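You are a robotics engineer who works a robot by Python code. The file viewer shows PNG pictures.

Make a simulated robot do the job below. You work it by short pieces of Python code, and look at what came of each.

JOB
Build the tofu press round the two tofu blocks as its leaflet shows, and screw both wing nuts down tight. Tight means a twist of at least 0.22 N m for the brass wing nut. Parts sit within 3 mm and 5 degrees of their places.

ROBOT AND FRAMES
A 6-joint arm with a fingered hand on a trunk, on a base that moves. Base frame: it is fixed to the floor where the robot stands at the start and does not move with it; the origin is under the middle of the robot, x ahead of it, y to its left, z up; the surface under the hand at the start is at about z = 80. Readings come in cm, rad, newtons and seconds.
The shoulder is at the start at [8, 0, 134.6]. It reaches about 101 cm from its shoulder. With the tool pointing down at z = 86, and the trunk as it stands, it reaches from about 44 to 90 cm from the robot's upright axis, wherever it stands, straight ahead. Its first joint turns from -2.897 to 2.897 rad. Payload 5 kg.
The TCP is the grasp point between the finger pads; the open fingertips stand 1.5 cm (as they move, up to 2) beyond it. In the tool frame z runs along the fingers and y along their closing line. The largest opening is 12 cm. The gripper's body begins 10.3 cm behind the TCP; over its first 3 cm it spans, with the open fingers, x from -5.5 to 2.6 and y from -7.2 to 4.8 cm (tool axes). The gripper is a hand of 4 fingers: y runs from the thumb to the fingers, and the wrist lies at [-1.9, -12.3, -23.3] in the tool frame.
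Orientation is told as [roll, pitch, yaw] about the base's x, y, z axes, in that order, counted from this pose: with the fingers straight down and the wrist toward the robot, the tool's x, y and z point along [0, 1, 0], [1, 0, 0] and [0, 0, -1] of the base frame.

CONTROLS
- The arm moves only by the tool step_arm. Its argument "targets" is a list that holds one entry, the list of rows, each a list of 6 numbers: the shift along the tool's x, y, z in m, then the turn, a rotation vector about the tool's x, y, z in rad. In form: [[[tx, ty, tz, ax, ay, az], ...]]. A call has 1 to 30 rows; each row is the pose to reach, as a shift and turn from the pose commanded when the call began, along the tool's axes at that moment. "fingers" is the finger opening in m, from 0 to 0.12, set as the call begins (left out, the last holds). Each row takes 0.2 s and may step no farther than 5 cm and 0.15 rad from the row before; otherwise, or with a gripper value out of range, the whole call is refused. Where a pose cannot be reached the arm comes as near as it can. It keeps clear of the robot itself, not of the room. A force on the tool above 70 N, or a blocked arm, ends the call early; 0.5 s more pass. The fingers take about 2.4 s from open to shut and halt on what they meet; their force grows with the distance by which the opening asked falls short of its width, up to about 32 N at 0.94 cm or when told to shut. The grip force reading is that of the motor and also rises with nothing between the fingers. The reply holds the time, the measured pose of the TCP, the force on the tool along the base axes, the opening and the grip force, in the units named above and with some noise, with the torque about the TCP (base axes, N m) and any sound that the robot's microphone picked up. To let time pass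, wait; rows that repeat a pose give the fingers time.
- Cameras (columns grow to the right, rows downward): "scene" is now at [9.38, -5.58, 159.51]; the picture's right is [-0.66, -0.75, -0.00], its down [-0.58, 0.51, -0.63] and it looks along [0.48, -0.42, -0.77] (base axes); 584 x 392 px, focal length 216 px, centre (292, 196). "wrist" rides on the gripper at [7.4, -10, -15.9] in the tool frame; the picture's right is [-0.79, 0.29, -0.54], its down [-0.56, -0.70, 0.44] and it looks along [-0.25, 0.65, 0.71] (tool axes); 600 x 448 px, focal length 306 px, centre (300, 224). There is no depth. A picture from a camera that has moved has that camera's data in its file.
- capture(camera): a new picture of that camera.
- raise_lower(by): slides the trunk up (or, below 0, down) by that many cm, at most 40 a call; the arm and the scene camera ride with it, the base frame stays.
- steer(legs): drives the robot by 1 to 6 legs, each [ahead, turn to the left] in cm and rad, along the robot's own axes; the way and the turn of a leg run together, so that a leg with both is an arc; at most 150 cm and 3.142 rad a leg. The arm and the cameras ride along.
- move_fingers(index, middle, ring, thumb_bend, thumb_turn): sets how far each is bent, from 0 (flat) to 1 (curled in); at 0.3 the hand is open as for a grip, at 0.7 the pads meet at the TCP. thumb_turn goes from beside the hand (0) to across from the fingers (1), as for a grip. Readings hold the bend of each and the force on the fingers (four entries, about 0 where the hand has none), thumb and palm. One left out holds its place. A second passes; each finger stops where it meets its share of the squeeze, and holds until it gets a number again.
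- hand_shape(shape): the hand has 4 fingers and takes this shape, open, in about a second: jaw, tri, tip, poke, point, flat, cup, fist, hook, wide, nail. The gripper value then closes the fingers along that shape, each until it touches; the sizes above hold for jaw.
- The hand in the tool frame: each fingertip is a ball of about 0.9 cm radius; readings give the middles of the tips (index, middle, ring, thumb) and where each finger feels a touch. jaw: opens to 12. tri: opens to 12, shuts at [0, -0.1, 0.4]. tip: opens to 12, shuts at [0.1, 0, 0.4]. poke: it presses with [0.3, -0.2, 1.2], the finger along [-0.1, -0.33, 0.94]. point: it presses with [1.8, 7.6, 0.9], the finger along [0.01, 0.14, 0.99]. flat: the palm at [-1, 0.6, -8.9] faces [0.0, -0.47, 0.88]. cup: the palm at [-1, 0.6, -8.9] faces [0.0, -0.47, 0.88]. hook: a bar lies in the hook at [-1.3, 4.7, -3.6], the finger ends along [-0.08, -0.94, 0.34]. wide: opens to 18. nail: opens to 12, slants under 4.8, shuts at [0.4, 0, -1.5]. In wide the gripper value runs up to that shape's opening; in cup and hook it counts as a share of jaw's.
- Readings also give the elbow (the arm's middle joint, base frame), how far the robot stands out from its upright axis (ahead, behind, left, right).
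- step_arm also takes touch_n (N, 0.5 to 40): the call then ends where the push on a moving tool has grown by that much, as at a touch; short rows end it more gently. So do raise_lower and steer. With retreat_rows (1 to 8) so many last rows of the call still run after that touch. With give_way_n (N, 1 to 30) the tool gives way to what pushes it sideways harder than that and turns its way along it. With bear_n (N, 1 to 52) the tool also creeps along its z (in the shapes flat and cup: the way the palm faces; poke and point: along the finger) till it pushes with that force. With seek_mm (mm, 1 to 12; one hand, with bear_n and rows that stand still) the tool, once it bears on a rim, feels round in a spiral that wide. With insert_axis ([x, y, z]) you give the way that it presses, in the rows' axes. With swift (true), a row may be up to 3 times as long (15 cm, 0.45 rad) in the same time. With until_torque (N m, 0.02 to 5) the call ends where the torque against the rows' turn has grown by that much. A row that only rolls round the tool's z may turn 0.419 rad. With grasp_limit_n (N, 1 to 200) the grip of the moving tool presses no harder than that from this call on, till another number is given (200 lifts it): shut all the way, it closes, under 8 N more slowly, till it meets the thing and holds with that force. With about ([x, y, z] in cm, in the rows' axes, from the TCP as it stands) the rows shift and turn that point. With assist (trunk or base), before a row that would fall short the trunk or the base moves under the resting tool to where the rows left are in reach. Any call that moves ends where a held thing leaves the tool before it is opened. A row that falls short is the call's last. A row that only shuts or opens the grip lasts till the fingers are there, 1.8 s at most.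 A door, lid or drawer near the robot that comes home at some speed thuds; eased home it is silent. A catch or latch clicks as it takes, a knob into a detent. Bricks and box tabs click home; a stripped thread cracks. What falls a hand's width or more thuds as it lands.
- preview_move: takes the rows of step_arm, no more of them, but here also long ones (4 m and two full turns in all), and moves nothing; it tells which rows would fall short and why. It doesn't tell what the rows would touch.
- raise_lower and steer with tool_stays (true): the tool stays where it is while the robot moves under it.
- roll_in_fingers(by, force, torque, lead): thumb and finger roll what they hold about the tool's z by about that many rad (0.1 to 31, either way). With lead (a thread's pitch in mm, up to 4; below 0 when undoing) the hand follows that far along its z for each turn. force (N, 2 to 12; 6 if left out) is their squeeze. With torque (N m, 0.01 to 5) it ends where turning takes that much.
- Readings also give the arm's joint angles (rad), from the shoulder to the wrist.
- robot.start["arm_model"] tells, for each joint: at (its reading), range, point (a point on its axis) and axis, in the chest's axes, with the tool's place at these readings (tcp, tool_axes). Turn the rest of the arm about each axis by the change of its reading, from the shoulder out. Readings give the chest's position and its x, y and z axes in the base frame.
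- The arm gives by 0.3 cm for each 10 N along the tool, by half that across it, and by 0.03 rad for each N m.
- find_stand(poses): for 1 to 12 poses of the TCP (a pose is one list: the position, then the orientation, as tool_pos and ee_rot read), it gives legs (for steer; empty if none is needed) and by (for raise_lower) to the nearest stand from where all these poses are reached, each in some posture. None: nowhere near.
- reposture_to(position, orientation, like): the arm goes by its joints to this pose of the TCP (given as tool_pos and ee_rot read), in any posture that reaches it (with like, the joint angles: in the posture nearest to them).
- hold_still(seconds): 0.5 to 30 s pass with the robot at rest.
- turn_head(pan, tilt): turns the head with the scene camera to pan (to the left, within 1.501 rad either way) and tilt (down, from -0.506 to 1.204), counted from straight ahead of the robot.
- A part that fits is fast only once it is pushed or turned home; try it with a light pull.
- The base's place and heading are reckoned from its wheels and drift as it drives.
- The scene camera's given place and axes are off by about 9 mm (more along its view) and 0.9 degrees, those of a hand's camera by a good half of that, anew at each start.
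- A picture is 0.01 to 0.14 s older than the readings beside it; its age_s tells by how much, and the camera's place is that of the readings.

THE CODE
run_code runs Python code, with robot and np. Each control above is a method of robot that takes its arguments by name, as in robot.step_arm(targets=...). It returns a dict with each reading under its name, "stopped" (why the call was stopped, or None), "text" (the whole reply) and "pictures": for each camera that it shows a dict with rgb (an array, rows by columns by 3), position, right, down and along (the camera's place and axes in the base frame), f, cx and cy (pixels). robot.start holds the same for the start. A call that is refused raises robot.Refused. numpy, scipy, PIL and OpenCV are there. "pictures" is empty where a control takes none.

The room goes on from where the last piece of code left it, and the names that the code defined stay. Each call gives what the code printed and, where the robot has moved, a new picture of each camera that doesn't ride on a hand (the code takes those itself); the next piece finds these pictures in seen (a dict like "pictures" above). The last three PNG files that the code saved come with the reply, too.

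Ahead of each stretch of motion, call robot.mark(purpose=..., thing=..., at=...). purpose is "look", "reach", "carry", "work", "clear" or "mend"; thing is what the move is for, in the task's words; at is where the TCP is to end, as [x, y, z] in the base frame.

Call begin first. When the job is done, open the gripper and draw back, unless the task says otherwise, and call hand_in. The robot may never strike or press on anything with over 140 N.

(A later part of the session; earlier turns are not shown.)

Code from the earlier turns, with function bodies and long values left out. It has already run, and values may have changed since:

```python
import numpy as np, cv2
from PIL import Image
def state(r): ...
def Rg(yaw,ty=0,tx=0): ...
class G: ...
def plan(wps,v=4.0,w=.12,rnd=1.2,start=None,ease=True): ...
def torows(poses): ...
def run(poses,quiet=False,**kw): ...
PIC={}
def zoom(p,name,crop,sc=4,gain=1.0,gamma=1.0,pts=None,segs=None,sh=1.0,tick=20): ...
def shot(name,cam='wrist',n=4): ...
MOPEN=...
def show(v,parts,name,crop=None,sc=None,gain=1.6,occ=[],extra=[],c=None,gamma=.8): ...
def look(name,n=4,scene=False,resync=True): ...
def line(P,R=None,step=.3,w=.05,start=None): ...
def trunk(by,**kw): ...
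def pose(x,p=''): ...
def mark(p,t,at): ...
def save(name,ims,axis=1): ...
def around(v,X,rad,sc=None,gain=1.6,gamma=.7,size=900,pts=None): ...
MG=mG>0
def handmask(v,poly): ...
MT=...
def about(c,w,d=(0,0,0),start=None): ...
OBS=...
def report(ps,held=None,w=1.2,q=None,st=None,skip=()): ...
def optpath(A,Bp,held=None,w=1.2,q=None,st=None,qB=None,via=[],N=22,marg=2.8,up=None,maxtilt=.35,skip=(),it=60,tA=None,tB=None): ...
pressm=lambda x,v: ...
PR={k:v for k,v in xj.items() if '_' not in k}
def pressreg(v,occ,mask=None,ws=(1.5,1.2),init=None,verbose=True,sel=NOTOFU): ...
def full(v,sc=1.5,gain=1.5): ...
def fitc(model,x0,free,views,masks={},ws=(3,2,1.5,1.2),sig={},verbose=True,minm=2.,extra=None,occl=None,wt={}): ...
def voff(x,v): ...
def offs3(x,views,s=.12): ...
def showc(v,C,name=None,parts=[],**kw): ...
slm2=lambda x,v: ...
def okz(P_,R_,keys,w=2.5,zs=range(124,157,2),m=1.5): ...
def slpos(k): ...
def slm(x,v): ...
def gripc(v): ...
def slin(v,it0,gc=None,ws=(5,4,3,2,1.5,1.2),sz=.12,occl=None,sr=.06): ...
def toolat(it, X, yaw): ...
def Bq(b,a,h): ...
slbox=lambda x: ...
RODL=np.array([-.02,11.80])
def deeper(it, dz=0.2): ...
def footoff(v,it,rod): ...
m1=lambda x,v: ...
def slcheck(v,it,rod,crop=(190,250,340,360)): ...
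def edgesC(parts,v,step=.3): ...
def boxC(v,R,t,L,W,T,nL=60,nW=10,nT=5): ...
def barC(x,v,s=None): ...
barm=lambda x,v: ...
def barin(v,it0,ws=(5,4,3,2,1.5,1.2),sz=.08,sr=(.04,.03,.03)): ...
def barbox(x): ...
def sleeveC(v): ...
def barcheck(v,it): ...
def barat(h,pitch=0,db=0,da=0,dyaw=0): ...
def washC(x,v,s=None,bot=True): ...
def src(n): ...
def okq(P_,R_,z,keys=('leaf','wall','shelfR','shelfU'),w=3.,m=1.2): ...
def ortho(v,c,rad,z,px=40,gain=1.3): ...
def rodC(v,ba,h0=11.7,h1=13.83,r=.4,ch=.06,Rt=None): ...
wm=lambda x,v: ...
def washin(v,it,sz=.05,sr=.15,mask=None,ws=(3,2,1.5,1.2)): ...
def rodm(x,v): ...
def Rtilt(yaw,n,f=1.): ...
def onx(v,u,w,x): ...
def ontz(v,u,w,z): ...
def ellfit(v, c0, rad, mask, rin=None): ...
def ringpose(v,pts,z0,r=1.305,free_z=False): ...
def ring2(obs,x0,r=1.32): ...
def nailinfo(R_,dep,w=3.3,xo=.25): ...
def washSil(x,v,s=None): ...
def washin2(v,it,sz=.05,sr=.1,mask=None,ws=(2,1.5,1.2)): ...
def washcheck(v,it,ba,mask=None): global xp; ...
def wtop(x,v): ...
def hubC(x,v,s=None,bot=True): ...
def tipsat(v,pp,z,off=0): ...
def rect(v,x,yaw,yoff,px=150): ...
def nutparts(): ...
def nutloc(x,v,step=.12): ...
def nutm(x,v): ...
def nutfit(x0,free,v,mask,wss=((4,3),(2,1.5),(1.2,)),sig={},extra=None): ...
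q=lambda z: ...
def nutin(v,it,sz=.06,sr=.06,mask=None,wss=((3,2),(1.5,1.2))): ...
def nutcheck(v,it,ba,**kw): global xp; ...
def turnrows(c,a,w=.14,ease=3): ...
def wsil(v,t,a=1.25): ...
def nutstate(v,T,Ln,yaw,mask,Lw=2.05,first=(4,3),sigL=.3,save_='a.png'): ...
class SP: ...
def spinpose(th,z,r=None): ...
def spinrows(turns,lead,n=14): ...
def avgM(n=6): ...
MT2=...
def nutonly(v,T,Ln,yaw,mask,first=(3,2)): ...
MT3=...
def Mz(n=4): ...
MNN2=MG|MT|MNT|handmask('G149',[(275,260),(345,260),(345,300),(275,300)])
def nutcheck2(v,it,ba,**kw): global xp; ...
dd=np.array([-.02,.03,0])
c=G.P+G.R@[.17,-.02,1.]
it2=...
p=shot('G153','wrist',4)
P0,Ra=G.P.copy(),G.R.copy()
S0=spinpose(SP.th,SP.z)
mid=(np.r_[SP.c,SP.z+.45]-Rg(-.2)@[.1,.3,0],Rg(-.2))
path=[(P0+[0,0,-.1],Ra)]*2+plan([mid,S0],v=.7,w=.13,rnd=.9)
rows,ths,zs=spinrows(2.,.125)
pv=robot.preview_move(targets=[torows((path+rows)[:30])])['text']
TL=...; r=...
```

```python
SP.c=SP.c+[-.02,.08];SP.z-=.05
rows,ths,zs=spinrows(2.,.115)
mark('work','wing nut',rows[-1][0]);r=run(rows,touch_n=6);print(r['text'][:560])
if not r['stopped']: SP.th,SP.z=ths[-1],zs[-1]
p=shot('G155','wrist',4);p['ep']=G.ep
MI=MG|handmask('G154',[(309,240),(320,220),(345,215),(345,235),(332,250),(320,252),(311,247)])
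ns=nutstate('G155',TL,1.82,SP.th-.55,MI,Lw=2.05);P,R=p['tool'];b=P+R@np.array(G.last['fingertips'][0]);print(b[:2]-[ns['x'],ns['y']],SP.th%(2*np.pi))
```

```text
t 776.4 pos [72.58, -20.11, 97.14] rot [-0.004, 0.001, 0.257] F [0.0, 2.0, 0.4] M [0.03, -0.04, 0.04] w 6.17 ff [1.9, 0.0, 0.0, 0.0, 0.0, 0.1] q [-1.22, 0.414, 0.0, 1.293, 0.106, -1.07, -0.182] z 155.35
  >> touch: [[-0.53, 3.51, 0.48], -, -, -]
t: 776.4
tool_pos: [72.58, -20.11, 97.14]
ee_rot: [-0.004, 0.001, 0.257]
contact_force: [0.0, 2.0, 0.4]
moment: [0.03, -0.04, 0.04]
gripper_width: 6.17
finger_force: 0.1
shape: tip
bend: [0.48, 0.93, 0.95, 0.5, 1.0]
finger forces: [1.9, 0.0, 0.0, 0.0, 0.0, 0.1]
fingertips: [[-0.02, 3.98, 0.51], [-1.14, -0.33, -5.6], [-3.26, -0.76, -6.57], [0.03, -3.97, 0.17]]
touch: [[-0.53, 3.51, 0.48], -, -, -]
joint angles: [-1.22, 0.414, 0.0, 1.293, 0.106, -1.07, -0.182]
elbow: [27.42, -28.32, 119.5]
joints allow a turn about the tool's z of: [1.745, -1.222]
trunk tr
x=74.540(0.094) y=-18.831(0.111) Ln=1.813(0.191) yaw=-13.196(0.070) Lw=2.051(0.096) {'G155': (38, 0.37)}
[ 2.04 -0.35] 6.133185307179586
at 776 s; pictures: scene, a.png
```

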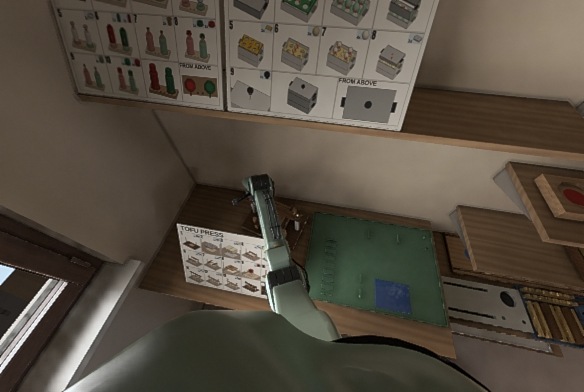

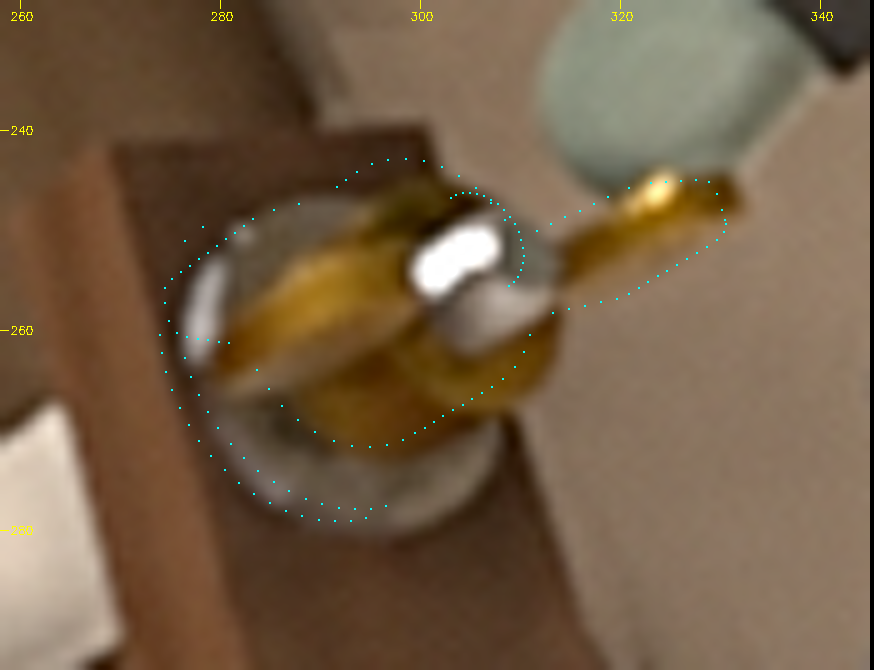

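```python
rows,ths,zs=spinrows(2.14,.125)
mark('work','wing nut',rows[-1][0]);r=run(rows,touch_n=5.5);print(r['text'][:640])
if not r['stopped']: SP.th,SP.z=ths[-1],zs[-1]
p=shot('G156','wrist',4);p['ep']=G.ep;P,R=p['tool'];b=P+R@np.array(G.last['fingertips'][0]);th=np.arctan2(*(b[:2]-SP.c)[::-1]);print(b,th)
save('b.png',around('G156',TL-[0,0,1],4,gain=1.8))
xp=pressreg('G156',[],MI|MOPEN);TL=Bq(*RODL,13.82);print(TL)
ns=nutstate('G156',TL,2.03,th-.45,MI,Lw=2.05,first=(5,4,3))
```

```text
t 787.3 pos [72.77, -20.55, 96.89] rot [-0.006, -0.001, 0.257] F [1.0, 1.7, 0.6] M [0.02, 0.0, 0.05] w 6.03 ff [2.3, 0.0, 0.0, 0.0, 0.0, 0.1] q [-1.21, 0.414, 0.0, 1.29, 0.113, -1.066, -0.194] z 155.35
  >> touch: [[-0.47, 3.32, 0.4], -, -, -]
  >> stopped in row 30: the force on the tool changed by as much as was asked; the commanded pose now lies on the row's line, as far along as the tool got
t: 787.3
tool_pos: [72.77, -20.55, 96.89]
ee_rot: [-0.006, -0.001, 0.257]
contact_force: [1.0, 1.7, 0.6]
moment: [0.02, 0.0, 0.05]
gripper_width: 6.03
finger_force: 0.1
shape: tip
bend: [0.49, 0.93, 0.95, 0.5, 1.0]
finger forces: [2.3, 0.0, 0.0, 0.0, 0.0, 0.1]
fingertips: [[-0.15, 3.89, 0.41], [-1.14, -0.33, -5.6], [-3.26, -0.76, -6.57], [0.03, -3.97, 0.17]]
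touch: [[-0.47, 3.32, 0.4], -, -, -]
joint angles: [-1.21, 0.414, 0.0, 1.29, 0.113, -1.066, -0.194]
elbow: [27.24, -28.29, 119.61]
joints allow a turn about the tool's z of: [1.745, -1.222]
trunk travel left (down, up): [-83.3, 0.7]
robot x, y, heading: [4.15, -22.88, -1.125]
st
[ 76.59 -19.67  96.6 ] -0.350305033822816
G156_x=0.123(0.034) G156_y=0.096(0.028) G156_z=-0.123(0.054) G156_i=-0.000(0.002) G156_j=0.000(0.002) G156_k=-0.001(0.002) {'G156': (700, 0.37)}
[ 74.65 -18.93  96.43]
x=74.638(0.082) y=-18.903(0.085) Ln=2.061(0.139) yaw=-0.790(0.060) Lw=2.045(0.095) {'G156': (53, 0.26)}
at 787 s; pictures: scene, b.png, a.png
```

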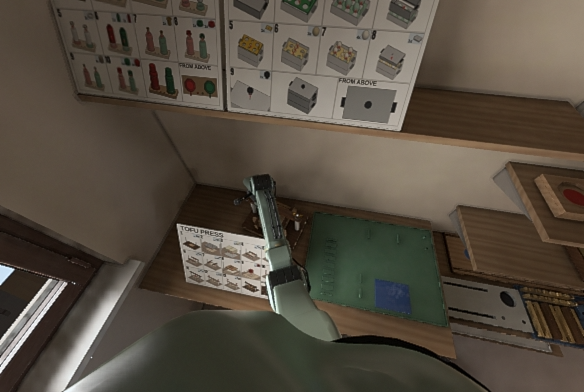

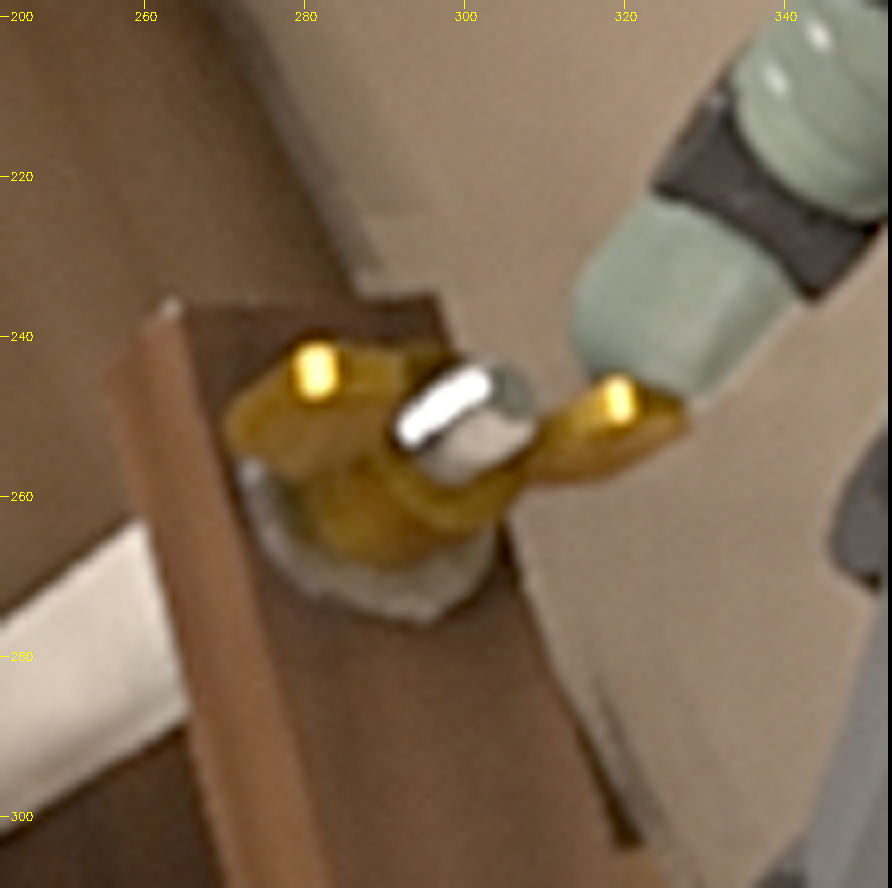

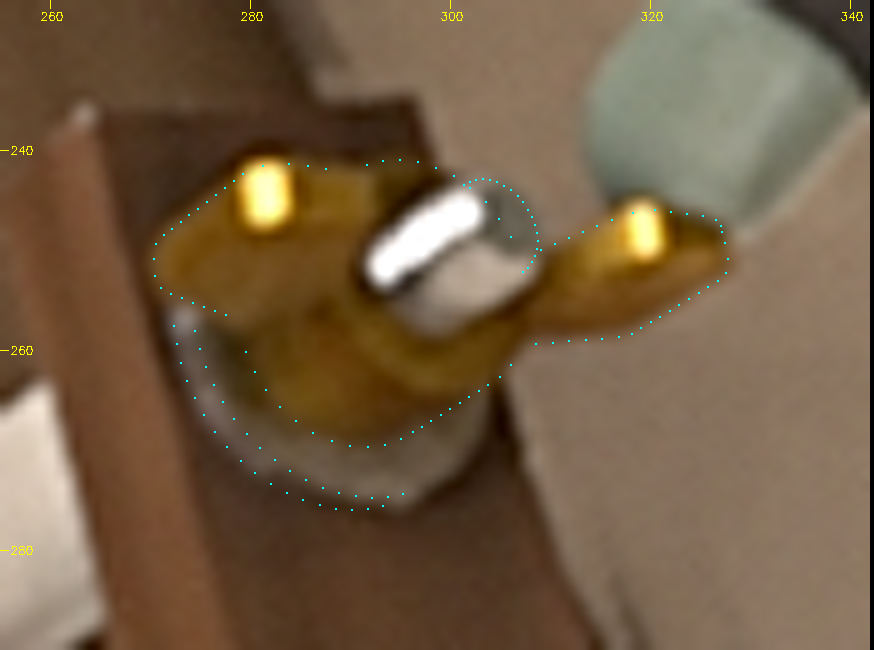

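```python
G.P,G.R=PIC['G156']['tool'];cL=np.array([74.64,-18.91,96.43-2.05])
Rt=Rg(.1);Pt=cL+[0,0,1.55+.43]-Rt@[.03,-.07,0]
mark('reach','wing nut',Pt)
trunk(-4.5,tool_stays=True);st=state(G.last)[1];print(G.last['tool_pos'],G.last['contact_force'],G.last['finger forces'])
look('G157');xp=pressreg('G157',[],MI|MOPEN);TL=Bq(*RODL,13.82)
ns=nutstate('G157',TL,2.05,-.8,MI,Lw=2.05,first=(4,3),sigL=.05)
cL=np.array([ns['x'],ns['y'],TL[2]-2.05]);Pt=cL+[0,0,1.55+.43]-Rt@[.03,-.07,0];print(Pt,G.P)
path=line(Pt,Rt,step=.5)
full_=path+[about(cL,[0,0,-a],start=(Pt,Rt)) for a in np.arange(.1,1.55,.1)]
print(report(full_,None,2.,skip=('rodL','bar','slL')));print(robot.preview_move(targets=[torows(full_)])['text'][:200])
```

```text
trunk [3.88, -22.96, 151.27] [72.84, -20.66, 97.01] None
[72.84, -20.66, 97.01] [1.7, 1.5, 1.7] [2.3, 0.0, 0.0, 0.0, 0.1, 0.0]
G157 cam [ 72.8  -20.57  96.97] [-0.0048, 0.0005, 0.2554] read [72.62, -20.59, 96.91] [-0.006, -0.001, 0.255] w 6.01 tips [[-0.02, 3.92, 0.52], [-1.14, -0.33, -5.6], [-3.26, -0.76, -6.57], [0.03, -3.97, 0.17]] ff [2.4, 0.0, 0.1, 0.1, 0.0, 0.1] meanF [1.84, 1.34, 0.61] M [0.0, -0.03, 0.05]
G157_x=0.121(0.034) G157_y=0.091(0.028) G157_z=-0.121(0.054) G157_i=-0.000(0.002) G157_j=0.000(0.002) G157_k=-0.001(0.002) {'G157': (703, 0.36)}
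x=74.622(0.063) y=-18.901(0.078) Ln=2.053(0.048) yaw=-0.789(0.057) Lw=2.038(0.081) {'G157': (56, 0.2)}
[ 74.69 -18.92  96.36] [ 72.8  -20.57  96.97]
rows 21 mdq 0.16 q4min 0.50 |q6|max 1.55 {} qend [-1.47  0.9   0.    0.5  -0.63 -1.54  1.81]
True
every row is in reach
fingertips at the last pose, as now bent (base frame): [[75.2, -22.9, 95.8], [73.3, -18.9, 101.9], [71.1, -18.9, 102.9], [73.8, -15.1, 96.0]]
at 789 s; pictures: scene, a.png
```

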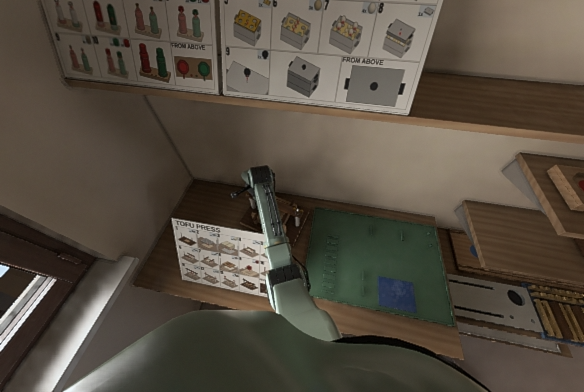

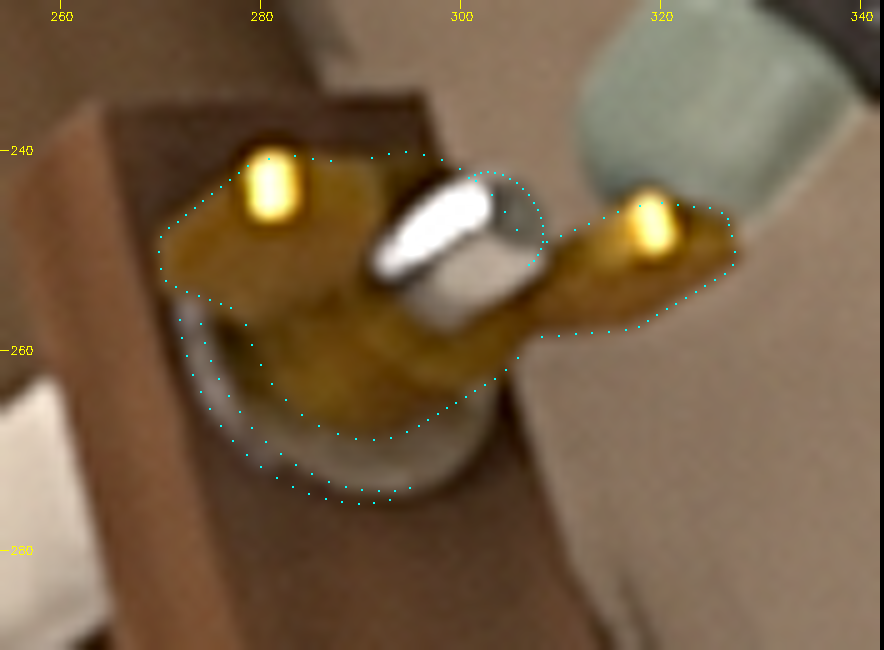

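```python
r=run(line(Pt,Rt,step=.65))
r=run([(Pt,Rt)]*3+[about(cL,[0,0,-.04]),about(cL,[0,0,-.1])],fingers=.018);print(r['text'][:420])
look('G158');xp=pressreg('G158',[],MG|MT|MNN2)
xn=nutonly('G158',Bq(*RODL,13.82),2.05,-.79,MT2|MT3)
```

```text
t 790.4 pos [74.57, -19.11, 96.44] rot [0.005, -0.002, 0.1] F [-0.5, -0.6, -0.3] M [0.02, -0.04, -0.03] w 5.97 ff [0.1, 0.1, 0.0, 0.0, 0.1, 0.1] q [-1.265, 0.464, 0.0, 1.311, -0.026, -1.126, 0.049] z 151.26
t 793.1 pos [74.65, -19.1, 96.49] rot [0.005, 0.0, 0.003] F [-0.1, 1.5, 2.8] M [-0.02, 0.0, 0.02] w 1.31 ff [2.6, 0.0, 0.0, 0.0, 2.5, 0.0] q [-1.286, 0.463, 0.0, 1.314, -0.101, -1.14, 0.175] z 151.27
  >> touch: [[0.09, 0.8, 0.84], -, -, [-0.07, -0.94, 0.76]]
t: 793.1
tool_pos: [74.65, -19.1, 96.49]
ee_rot: [0.005, 0.0, 0.003]
contact_force: [-0.1, 1.5, 2.8]
moment: [-0.02, 0.0, 0.02]
gripper_width: 1.31
finger_force: 1.7
shape: tip
bend: [0.66, 0.99, 1.0, 0.65, 1.0]
finger forces: [2.6, 0.0, 0.0, 0.0, 2.5, 0.0]
fingertips: [[0.16, 1.4, 0.46], [-1.09, -0.47, -6.56], [-3.27, -0.74, -7.37], [-0.03, -1.77, 0.29]]
touch: [[0.09, 0.8, 0.84], -, -, [-0.07, -0.94, 0.76]]
joint a
G158 cam [ 74.68 -19.03  96.3 ] [0.0059, 0.0023, 0.0038] read [74.63, -19.12, 96.46] [0.005, 0.0, 0.003] w 1.62 tips [[0.18, 1.47, 0.41], [-1.1, -0.41, -5.98], [-3.29, -0.82, -6.89], [-0.03, -1.77, 0.29]] ff [0.8, 0.0, 0.0, 0.0, 1.7, 0.0] meanF [-0.05, 0.16, 2.24] M [-0.02, 0.04, 0.0]
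G158_x=0.041(0.029) G158_y=0.004(0.031) G158_z=-0.181(0.051) G158_i=0.000(0.002) G158_j=-0.000(0.002) G158_k=-0.000(0.002) {'G158': (703, 0.32)}
x=74.544(0.051) y=-18.972(0.042) yaw=-0.771(0.021) {'G158': (66, 0.3)}
axis in tool [ 0.05 -0.13  1.98]
at 794 s; pictures: scene, a.png
```

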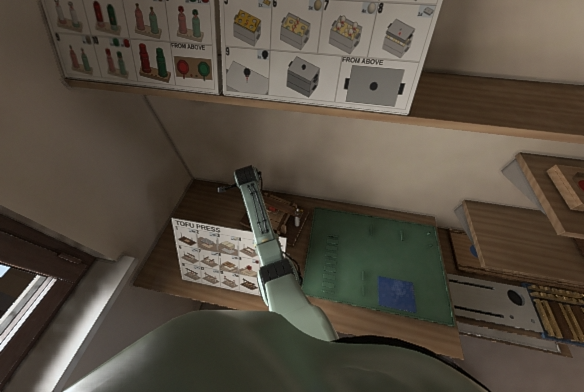

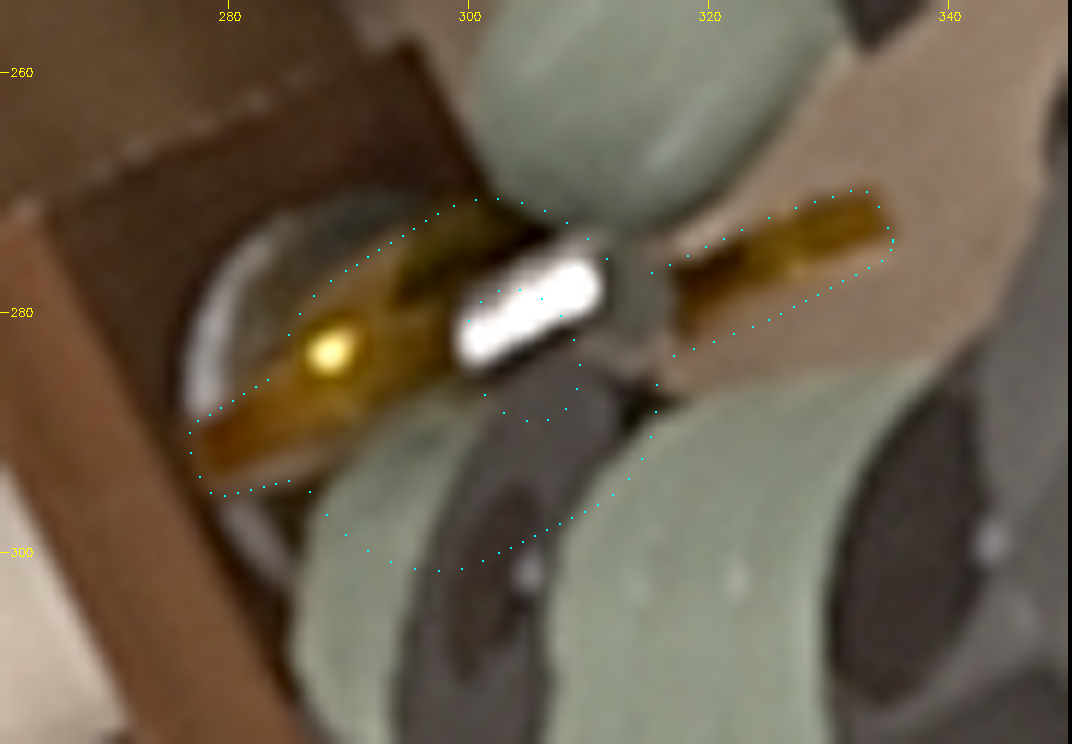

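```python
c=G.P+G.R@[.03,-.1,0];d=np.array([0,0,.05])
path=[about(c,[0,0,-a],d) for a in np.r_[np.arange(1,9)*.075,.6+np.arange(1,23)*.037]]
print(report(path,None,2.,skip=('rodL','bar','slL')));pv=robot.preview_move(targets=[torows(path)])['text'];print(pv[:100])
if pv.startswith('every row'):
    mark('work','wing nut',G.P+d)
    r=run(path,until_torque=.32);print(r['text'][:700])
    Mz(2)
    p=shot('G159','wrist',4);p['ep']=G.ep;G.reg=pose(PR);yw=G.last['ee_rot'][2]
    xn2=nutonly('G159',Bq(*RODL,13.82),2.05,yw-.28,MT3)
```

```text
rows 30 mdq 0.10 q4min 0.50 |q6|max 1.55 {} qend [-1.47  0.9   0.    0.5  -0.63 -1.54  1.82]
True
every row is in reach
fingertips at the last pose, as now bent (base frame): [[74.9, -20.6, 96.0], [
t 800.8 pos [74.62, -18.93, 96.21] rot [0.008, 0.001, -1.029] F [2.6, 0.7, -0.4] M [0.01, 0.01, 0.23] w 1.82 ff [8.6, 0.0, 0.0, 0.0, 6.1, 0.0] q [-1.459, 0.672, 0.0, 0.953, -0.63, -1.485, 1.379] z 151.18
  >> touch: [[-0.24, 1.64, 0.5], -, -, [0.12, -2.0, 0.14]]
  >> stopped in row 21: the torque grew by the amount asked; the commanded pose is now the measured one
t: 800.8
tool_pos: [74.62, -18.93, 96.21]
ee_rot: [0.008, 0.001, -1.029]
contact_force: [2.6, 0.7, -0.4]
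moment: [0.01, 0.01, 0.23]
gripper_width: 1.82
finger_force: 0.4
shape: tip
bend: [0.64, 0.94, 0.96, 0.65, 1.0]
finger forces: [8.6, 0.0, 0.0, 0.0, 6.1, 0.0]
fingertips: [[0.26, 1.73, 0.44], [-1.15, -0.37, -5.85], [-3.23, -0.79, -6.86], [-0.53, -2.06, 0.25]]
touch: [[-0.24, 1.64, 0.5], -, -, [0.12, -2.0, 0.14]]
joint angles: [-1.459, 0.672, 0.0, 0.953, -0.63, -1.485, 1.379]
elbow: [33.88, -20.89, 121.97]
joints allow a turn about the tool's z of: [0.349, -2.443]
trunk travel left (down, up): [-79.1, 4.9]
robot x, y, heading: [4.15, -22.88, -1.125]
stands out: [32.3, 29.6, 73.2, 33.8]
ches
Mz [0.26, 0.26] 0.26 [1.8, 0.48, -0.27] [8.2, 0.0, 0.0, 0.1, 6.3, 0.1] [[-0.34, 1.58, 0.49], None, None, [0.17, -1.8, 0.15]]
x=74.567(0.036) y=-18.987(0.068) yaw=-1.313(0.030) {'G159': (57, 0.38)}
axis in tool [-0.03 -0.2   1.79]
at 802 s; pictures: scene, a.png
```

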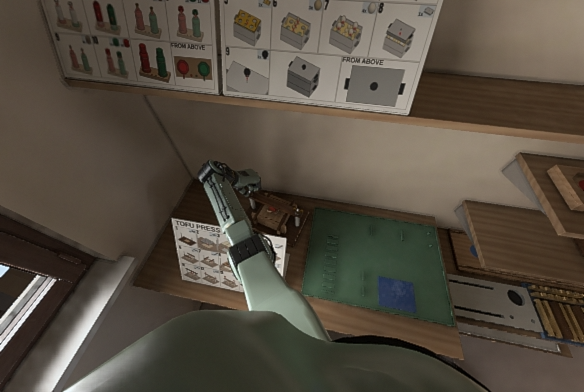

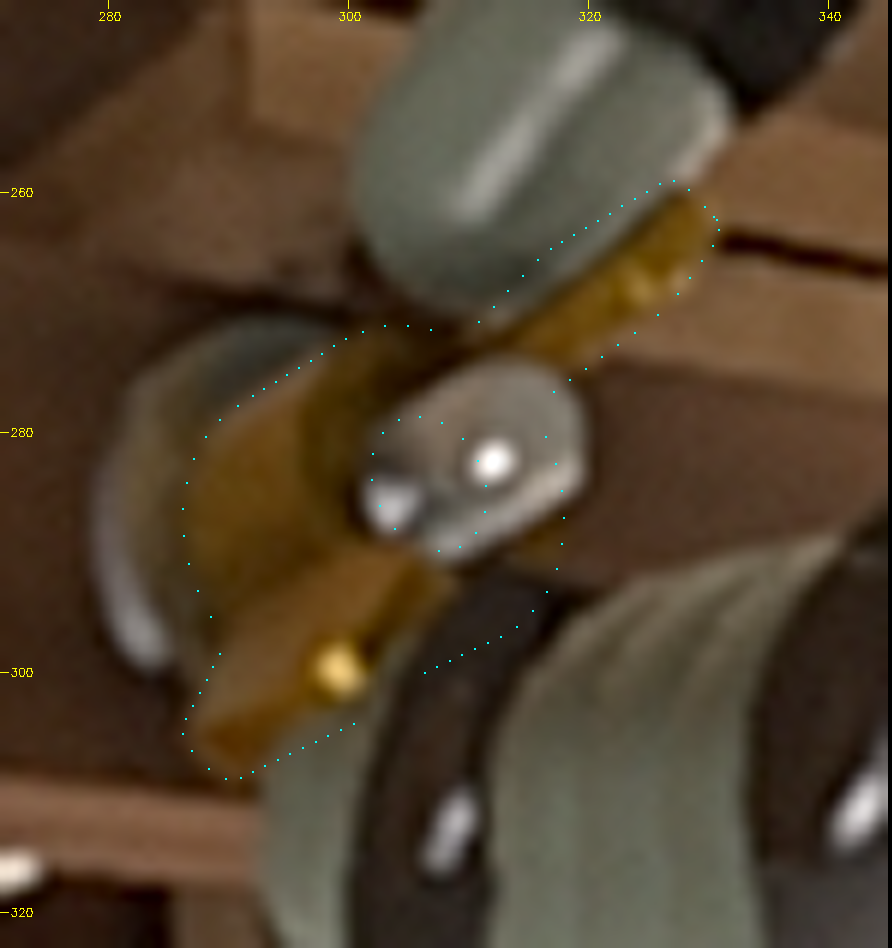

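```python
c=G.P+G.R@[-.08,-.12,0]
path=[about(c,[0,0,-a]) for a in np.arange(1,5)*.03]
r=run(path,until_torque=.2);print(r['text'][:560])
Mz(2)
p=shot('G160','wrist',4);p['ep']=G.ep;xn3=nutonly('G160',Bq(*RODL,13.82),2.05,-1.37,MT3,first=(2,1.5))
for t in G.log[-8:]+[G.last['text']]:
    print([l for l in t.split('\n') if any(k in l.lower() for k in('sound','heard','crack','click','thud','micro'))],end='')
```

```text
t 802.9 pos [74.78, -19.11, 96.41] rot [0.015, 0.003, -1.146] F [1.0, 1.8, -0.6] M [0.01, -0.02, 0.4] w 1.8 ff [11.0, 0.1, 0.0, 0.1, 9.0, 0.0] q [-1.463, 0.717, 0.0, 0.869, -0.639, -1.518, 1.501] z 151.18
  >> touch: [[-0.32, 1.62, 0.47], -, -, [0.14, -2.01, -0.06]]
t: 802.9
tool_pos: [74.78, -19.11, 96.41]
ee_rot: [0.015, 0.003, -1.146]
contact_force: [1.0, 1.8, -0.6]
moment: [0.01, -0.02, 0.4]
gripper_width: 1.8
finger_force: 0.4
shape: tip
bend: [0.64, 0.94, 0.96, 0.65, 1.0]
finger forces: [11.0, 0.1, 0.0, 0.1, 9.0, 0.0]
fingertips: [[0.31, 1.72, 0.47], [-1.15, -0.37, -5.85], [-3.23, -0.79, -6.86], [-0.63, -1.99, 0.24]]
touch: [[-0.32, 1.62, 0.47], -, -, [0.14, -2.01, -0.06]]
joint angles: [-1.463, 0.717, 0.0, 0.869, -0.639, -1.518, 1.501]
elbow: [35.41, -20.28, 122.96]
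joints allow a turn about the tool's z of: 
Mz [0.4, 0.41] 0.405 [2.55, 1.88, -0.61] [11.4, 0.0, 0.0, 0.0, 8.6, 0.0] [[-0.35, 1.58, 0.47], None, None, [0.07, -1.9, -0.01]]
x=74.577(0.029) y=-18.966(0.067) yaw=-1.353(0.030) {'G160': (53, 0.21)}
axis in tool [-0.08 -0.23  1.84]
[][][][][][][][][]
at 804 s; pictures: scene, a.png
```

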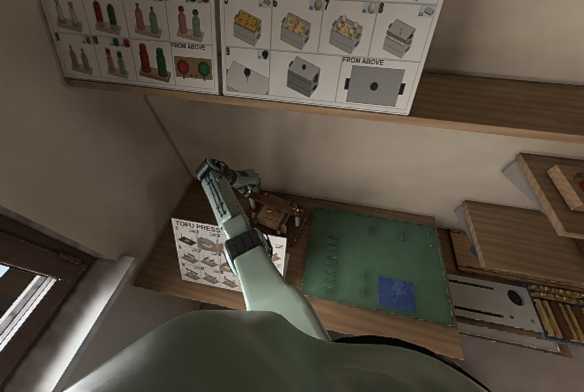

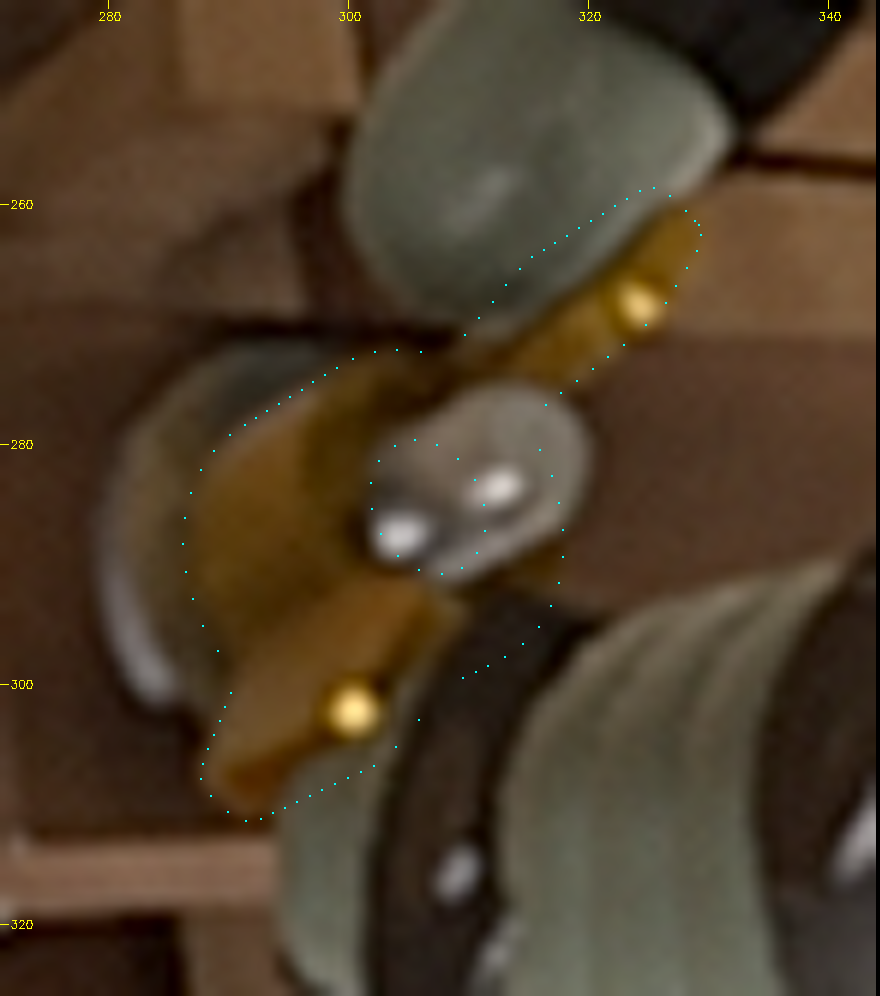

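```python
P0,Ra=G.P.copy(),G.R.copy()
mark('clear','wing nut',P0+[0,0,6])
path=[about(c,[0,0,a],[0,0,z],start=(P0,Ra)) for a,z in((.1,0),(.24,0),(.38,.05),(.48,.4),(.53,1.3),(.55,2.6),(.55,4.),(.55,5.3),(.55,6.))]
print(report(path,None,2.,skip=('rodL','bar','slL')))
r=run(path,fingers=.024)
look('G161');save('b.png',full('G161',2))
xp=pressreg('G161',[],MG|MT|MT2);TL=Bq(*RODL,13.82)
ns4=nutstate('G161',TL,2.07,-1.35,MG|MT2,first=(3,2))
show('G161',pressm(xp,'G161'),'c.png',crop=(150,100,450,448),gain=1.7)
```

```text
rows 9 mdq 0.15 q4min 0.93 |q6|max 1.49 {} qend [-1.41  0.56  0.    1.33 -0.48 -1.45  0.84]
True
t 806.0 pos [74.53, -19.05, 102.47] rot [0.006, -0.004, -0.611] F [0.3, 0.6, -0.5] M [0.0, 0.02, -0.01] w 2.63 ff [0.0, 0.0, 0.1, 0.1, 0.0, 0.0] q [-1.41, 0.557, 0.0, 1.337, -0.49, -1.461, 0.845] z 151.12
G161 cam [ 74.7  -18.99 102.47] [0.0062, -0.0007, -0.6095] read [74.52, -19.05, 102.43] [0.006, -0.002, -0.611] w 2.63 tips [[0.03, 2.15, 0.45], [-1.08, -0.35, -5.62], [-3.34, -0.81, -6.77], [0.02, -2.33, 0.37]] ff [0.0, 0.1, 0.1, 0.1, 0.1, 0.0] meanF [-0.15, -0.33, -0.33] M [0.0, 0.0, 0.0]
G161_x=0.112(0.036) G161_y=-0.033(0.045) G161_z=-0.075(0.053) G161_i=-0.000(0.002) G161_j=0.002(0.002) G161_k=0.001(0.002) {'G161': (1313, 0.45)}
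x=74.635(0.028) y=-19.012(0.054) Ln=2.052(0.139) yaw=-1.330(0.026) Lw=2.070(0.089) {'G161': (120, 0.25)}
at 806 s; pictures: scene, b.png, a.png, c.png
```

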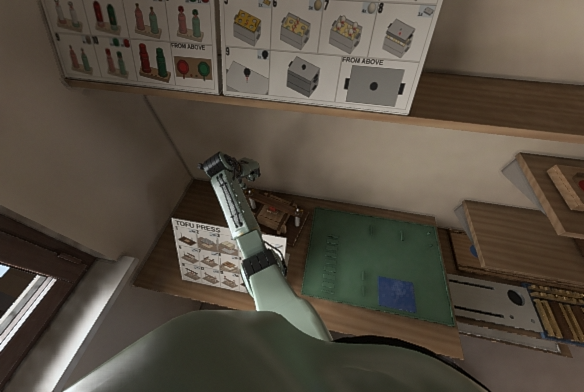

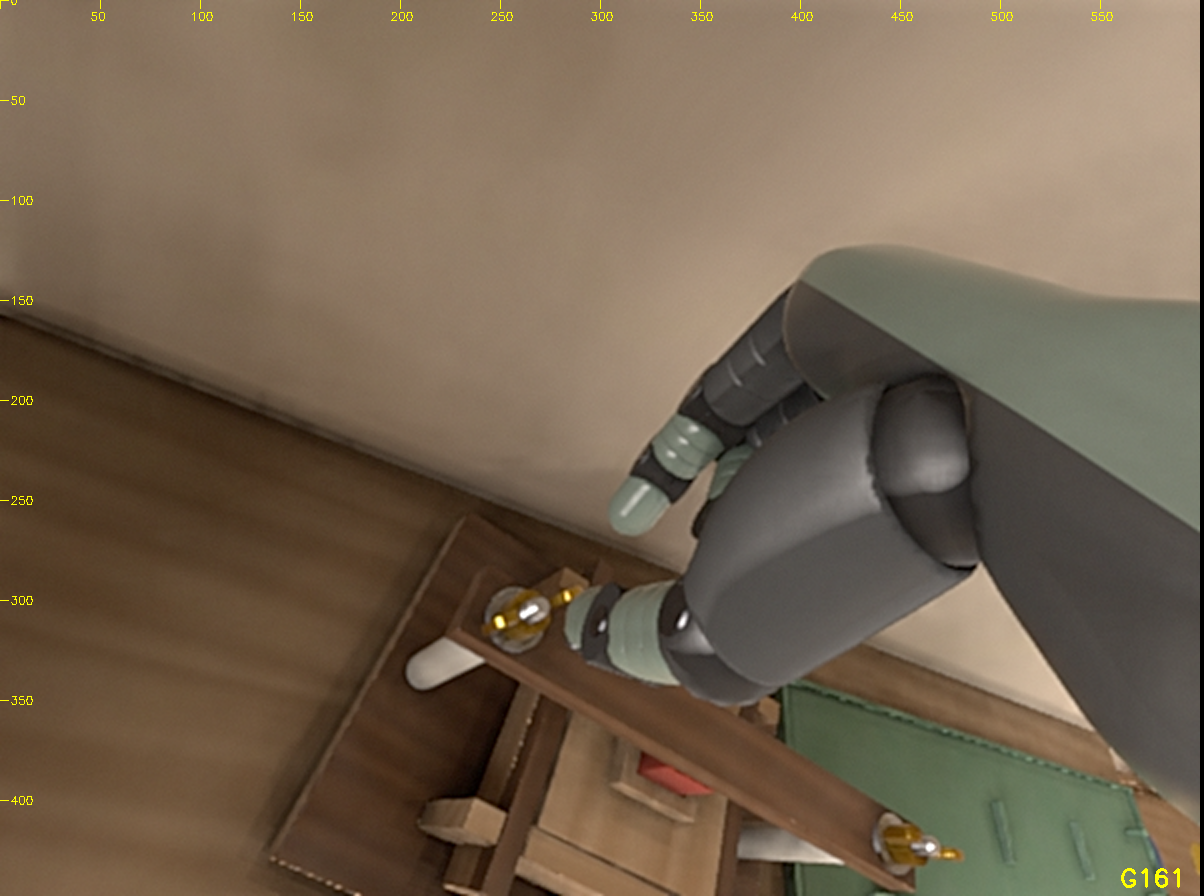

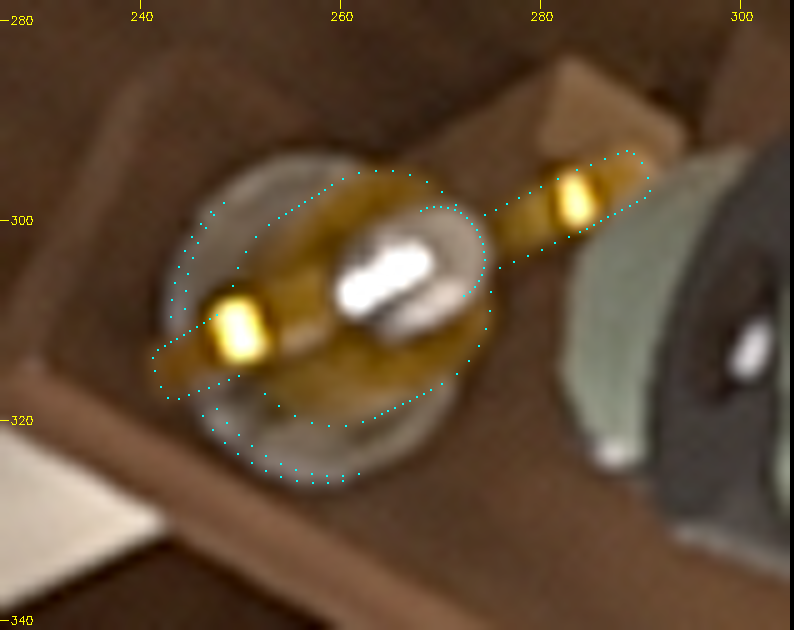

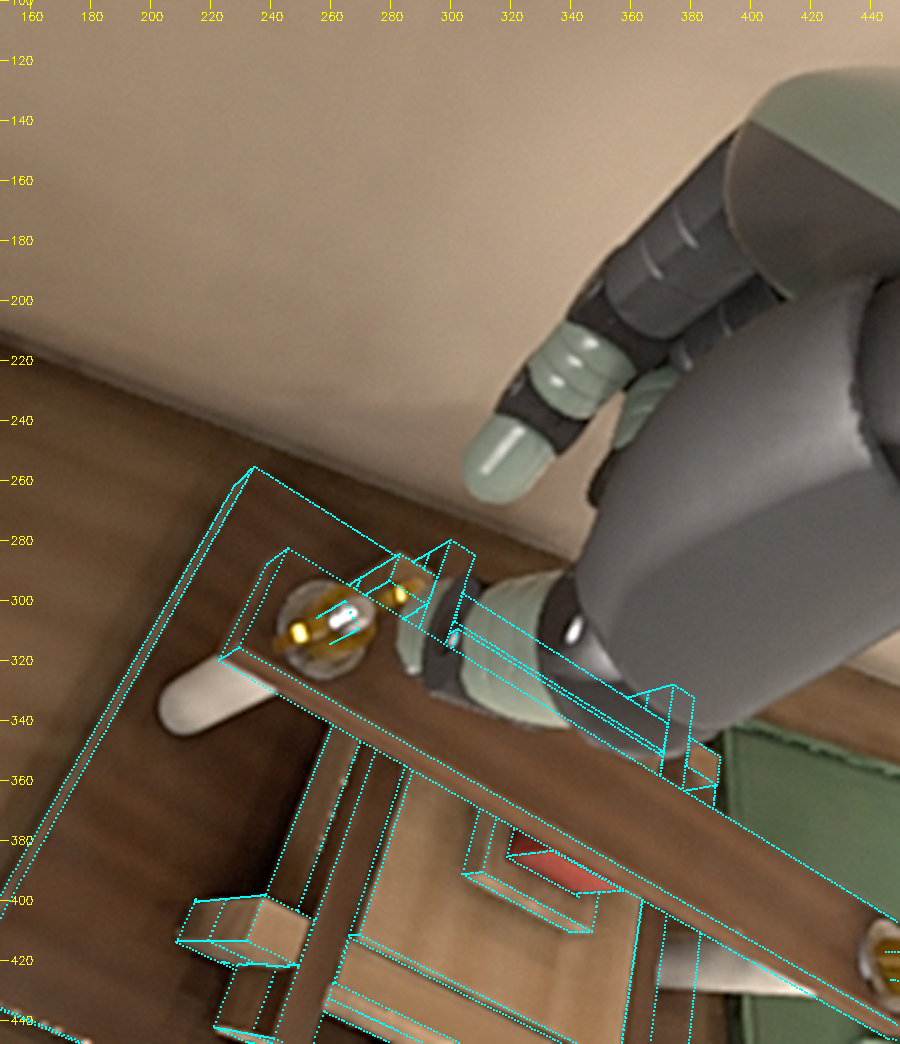

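```python
OBS['nutL']=(np.eye(3),np.array([74.6,-18.95,94.34]),np.array([-2.1,-2.1,0]),np.array([2.1,2.1,2.5]))
for B in [(np.array([50,-55,106.]),Rg(-1.0)),(np.array([52,-30,112.]),Rg(-.61)),(np.array([48,-28,110.]),Rg(-.61)),(np.array([55,-15,114.]),Rg(-.4))]:
    try:
        ps=optpath((G.P,G.R),B,None,12.,N=14,marg=3)
        path=plan(ps[1:],v=4)
        print(B[0],report(path,None,12.))
        print(np.round([p for p,_ in path],1).tolist())
        print(robot.preview_move(targets=[torows(path)])['text'][:400])
    except Exception as e:
        print(B[0],'ERR',e)
print(G.last['text'])
```

```text
opt cost 19.4 pen 0.00
rows 14 mdq 0.10 q4min 1.36 |q6|max 1.68 {} qend [-0.7   0.12  0.    2.12 -0.33 -1.67  0.44]
[ 50. -55. 106.] True
[[74.3, -19.6, 102.5], [73.0, -21.5, 102.7], [71.0, -24.6, 102.9], [68.9, -27.7, 103.2], [66.8, -30.9, 103.5], [64.7, -34.0, 103.8], [62.5, -37.2, 104.1], [60.4, -40.3, 104.4], [58.2, -43.4, 104.8], [56.0, -46.6, 105.1], [53.8, -49.6, 105.4], [51.8, -52.5, 105.7], [50.4, -54.4, 105.9], [50.0, -55.0, 106.0]]
every row is in reach
fingertips at the last pose, as now bent (base frame): [[51.2, -56.8, 105.3], [48.8, -55.4, 111.4], [46.7, -56.2, 112.4], [48.7, -53.2, 105.5]]
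opt cost 7.4 pen 0.00
rows 10 mdq 0.15 q4min 1.36 |q6|max 1.93 {'leaf': '3.3(row7,hand0)'} qend [-1.29  0.14  0.    2.32 -0.47 -1.93  0.49]
[ 52. -30. 112.] True
[[74.1, -19.3, 102.7], [72.4, -20.1, 103.4], [69.5, -21.5, 104.6], [66.4, -23.1, 106.0], [63.3, -24.6, 107.3], [60.2, -26.0, 108.5], [57.2, -27.5, 109.8], [54.3, -28.9, 111.0], [52.6, -29.7, 111.8], [52.0, -30.0, 112.0]]
every row is in reach
fingertips at the last pose, as now bent (base frame): [[53.7, -31.2, 111.4], [51.0, -30.8, 117.5], [49.4, -32.4, 118.5], [50.0, -28.8, 111.6]]
opt cost 10.0 pen 0.02
rows 10 mdq 0.16 q4min 1.37 |q6|max 1.92 {'shelfU': '3.5(row4,arm)', 'leaf': '2.7(row6,hand0)'} qend [-1.38  0.02  0.    2.39 -0.51 -1.91  0.57]
[ 48. -28. 110.] True
[[74.0, -19.2, 102.9], [72.0, -19.9, 104.0], [68.8, -21.0, 105.7], [65.4, -22.2, 107.4], [61.9, -23.4, 108.8], [58.4, -24.6, 109.9], [54.6, -25.8, 110.5], [51.0, -27.0, 110.4], [48.8, -27.7, 110.1], [48.0, -28.0, 110.0]]
every row is in reach
fingertips at the last pose, as now bent (base frame): [[49.7, -29.2, 109.4], [46.9, -28.8, 115.5], [45.4, -30.4, 116.5], [46.0, -26.8, 109.6]]
opt cost 5.6 pen 0.00
rows 9 mdq 0.14 q4min 1.36 |q6|max 1.96 {'leaf': '3.5(row5,hand0)'} qend [-1.6   0.29  0.    2.17 -0.52 -1.96  0.55]
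[ 55. -15. 114.] True
[[74.1, -18.9, 102.8], [72.3, -18.5, 103.9], [69.5, -17.9, 105.5], [66.4, -17.2, 107.4], [63.3, -16.6, 109.1], [60.2, -16.0, 111.0], [57.4, -15.4, 112.6], [55.6, -15.1, 113.7], [55.0, -15.0, 114.0]]
every row is in reach
fingertips at the last pose, as now bent (base frame): [[56.9, -15.8, 113.4], [54.1, -16.0, 119.5], [52.9, -17.9, 120.5], [52.8, -14.2, 113.7]]
t: 806.5
tool_pos: [74.52, -19.05, 102.43]
ee_rot: [0.006, -0.002, -0.611]
contact_force: [-0.4, 0.0, -0.1]
mean force: [-0.15, -0.33, -0.33]
moment: [0.0, 0.0, 0.0]
gripper_width: 2.63
finger_force: 0.0
shape: tip
bend: [0.61, 0.93, 0.95, 0.62, 1.0]
finger forces: [0.0, 0.1, 0.1, 0.1, 0.1, 0.0]
fingertips: [[0.03, 2.15, 0.45], [-1.08, -0.35, -5.62], [-3.34, -0.81, -6.77], [0.02, -2.33, 0.37]]
joint angles: [-1.412, 0.557, 0.0, 1.335, -0.49, -1.461, 0.846]
elbow: [30.84, -23.16, 118.61]
trunk travel left (down, up): [-79.1, 4.9]
robot x, y, heading: [4.15, -22.88, -1.125]
stands out: [33.4, 29.6, 70.1, 33.8]
chest position: [3.91, -22.93, 151.12]
chest axes: [[0.432, -0.9019, 0.0], [0.9019, 0.432, -0.0002], [0.0002, 0.0001, 1.0]]
head pan, tilt: [0.949, 0.951]
stops so far: 2
at 806 s; pictures: scene
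```

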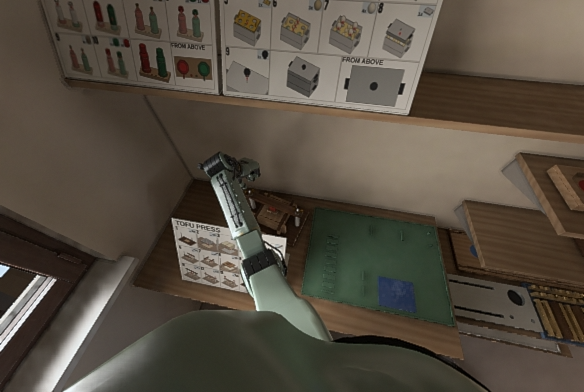

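```python
B=(np.array([50,-55,106.]),Rg(-1.0))
ps=optpath((G.P,G.R),B,None,12.,N=14,marg=3)
path=plan(ps[1:],v=4)
assert report(path,None,12.)
mark('clear','wing nut',B[0])
r=run(path,fingers=.12)
print(r['text'])
```

```text
opt cost 19.4 pen 0.00
rows 14 mdq 0.10 q4min 1.36 |q6|max 1.68 {} qend [-0.7   0.12  0.    2.12 -0.33 -1.67  0.44]
t 809.7 pos [49.94, -55.15, 105.87] rot [0.004, 0.002, -0.997] F [0.6, 0.3, -0.5] M [0.01, 0.0, 0.01] w 11.24 ff [0.1, 0.0, 0.0, 0.1, 0.1, 0.0] q [-0.693, 0.117, 0.0, 2.121, -0.326, -1.667, 0.438] z 151.12
t: 809.7
tool_pos: [49.94, -55.15, 105.87]
ee_rot: [0.004, 0.002, -0.997]
contact_force: [0.6, 0.3, -0.5]
moment: [0.01, 0.0, 0.01]
gripper_width: 11.24
finger_force: 0.0
shape: tip
bend: [0.31, 0.93, 0.95, 0.33, 0.97]
finger forces: [0.1, 0.0, 0.0, 0.1, 0.1, 0.0]
fingertips: [[0.0, 6.63, 0.42], [-1.08, -0.35, -5.62], [-3.34, -0.81, -6.77], [0.05, -6.97, 0.16]]
joint angles: [-0.693, 0.117, 0.0, 2.121, -0.326, -1.667, 0.438]
elbow: [15.05, -33.76, 111.3]
joints allow a turn about the tool's z of: [0.698, -1.745]
trunk travel left (down, up): [-79.1, 4.9]
robot x, y, heading: [4.15, -22.88, -1.125]
stands out: [56.7, 29.6, 35.1, 33.8]
chest position: [3.89, -22.95, 151.12]
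chest axes: [[0.432, -0.9019, 0.0], [0.9019, 0.432, 0.0], [0.0001, 0.0, 1.0]]
head pan, tilt: [0.949, 0.951]
stops so far: 2
at 810 s; pictures: scene
```

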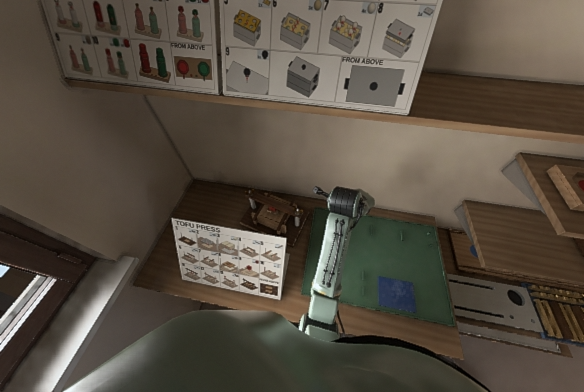

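```python
ps_=shot('FINs','scene',8); pw_=shot('FINw','wrist',6)
im=zoom(PIC['FINs'],None,(225,175,325,255),11,2.0,.8)
Image.fromarray(im).save('fin_scene.png')
Image.fromarray(full('FINw',2,1.6)).save('fin_wrist.png')
Image.fromarray(full('G161',2,1.6)).save('fin_g161.png')
```

```text
at 820 s; pictures: fin_scene.png, fin_wrist.png, fin_g161.png
```

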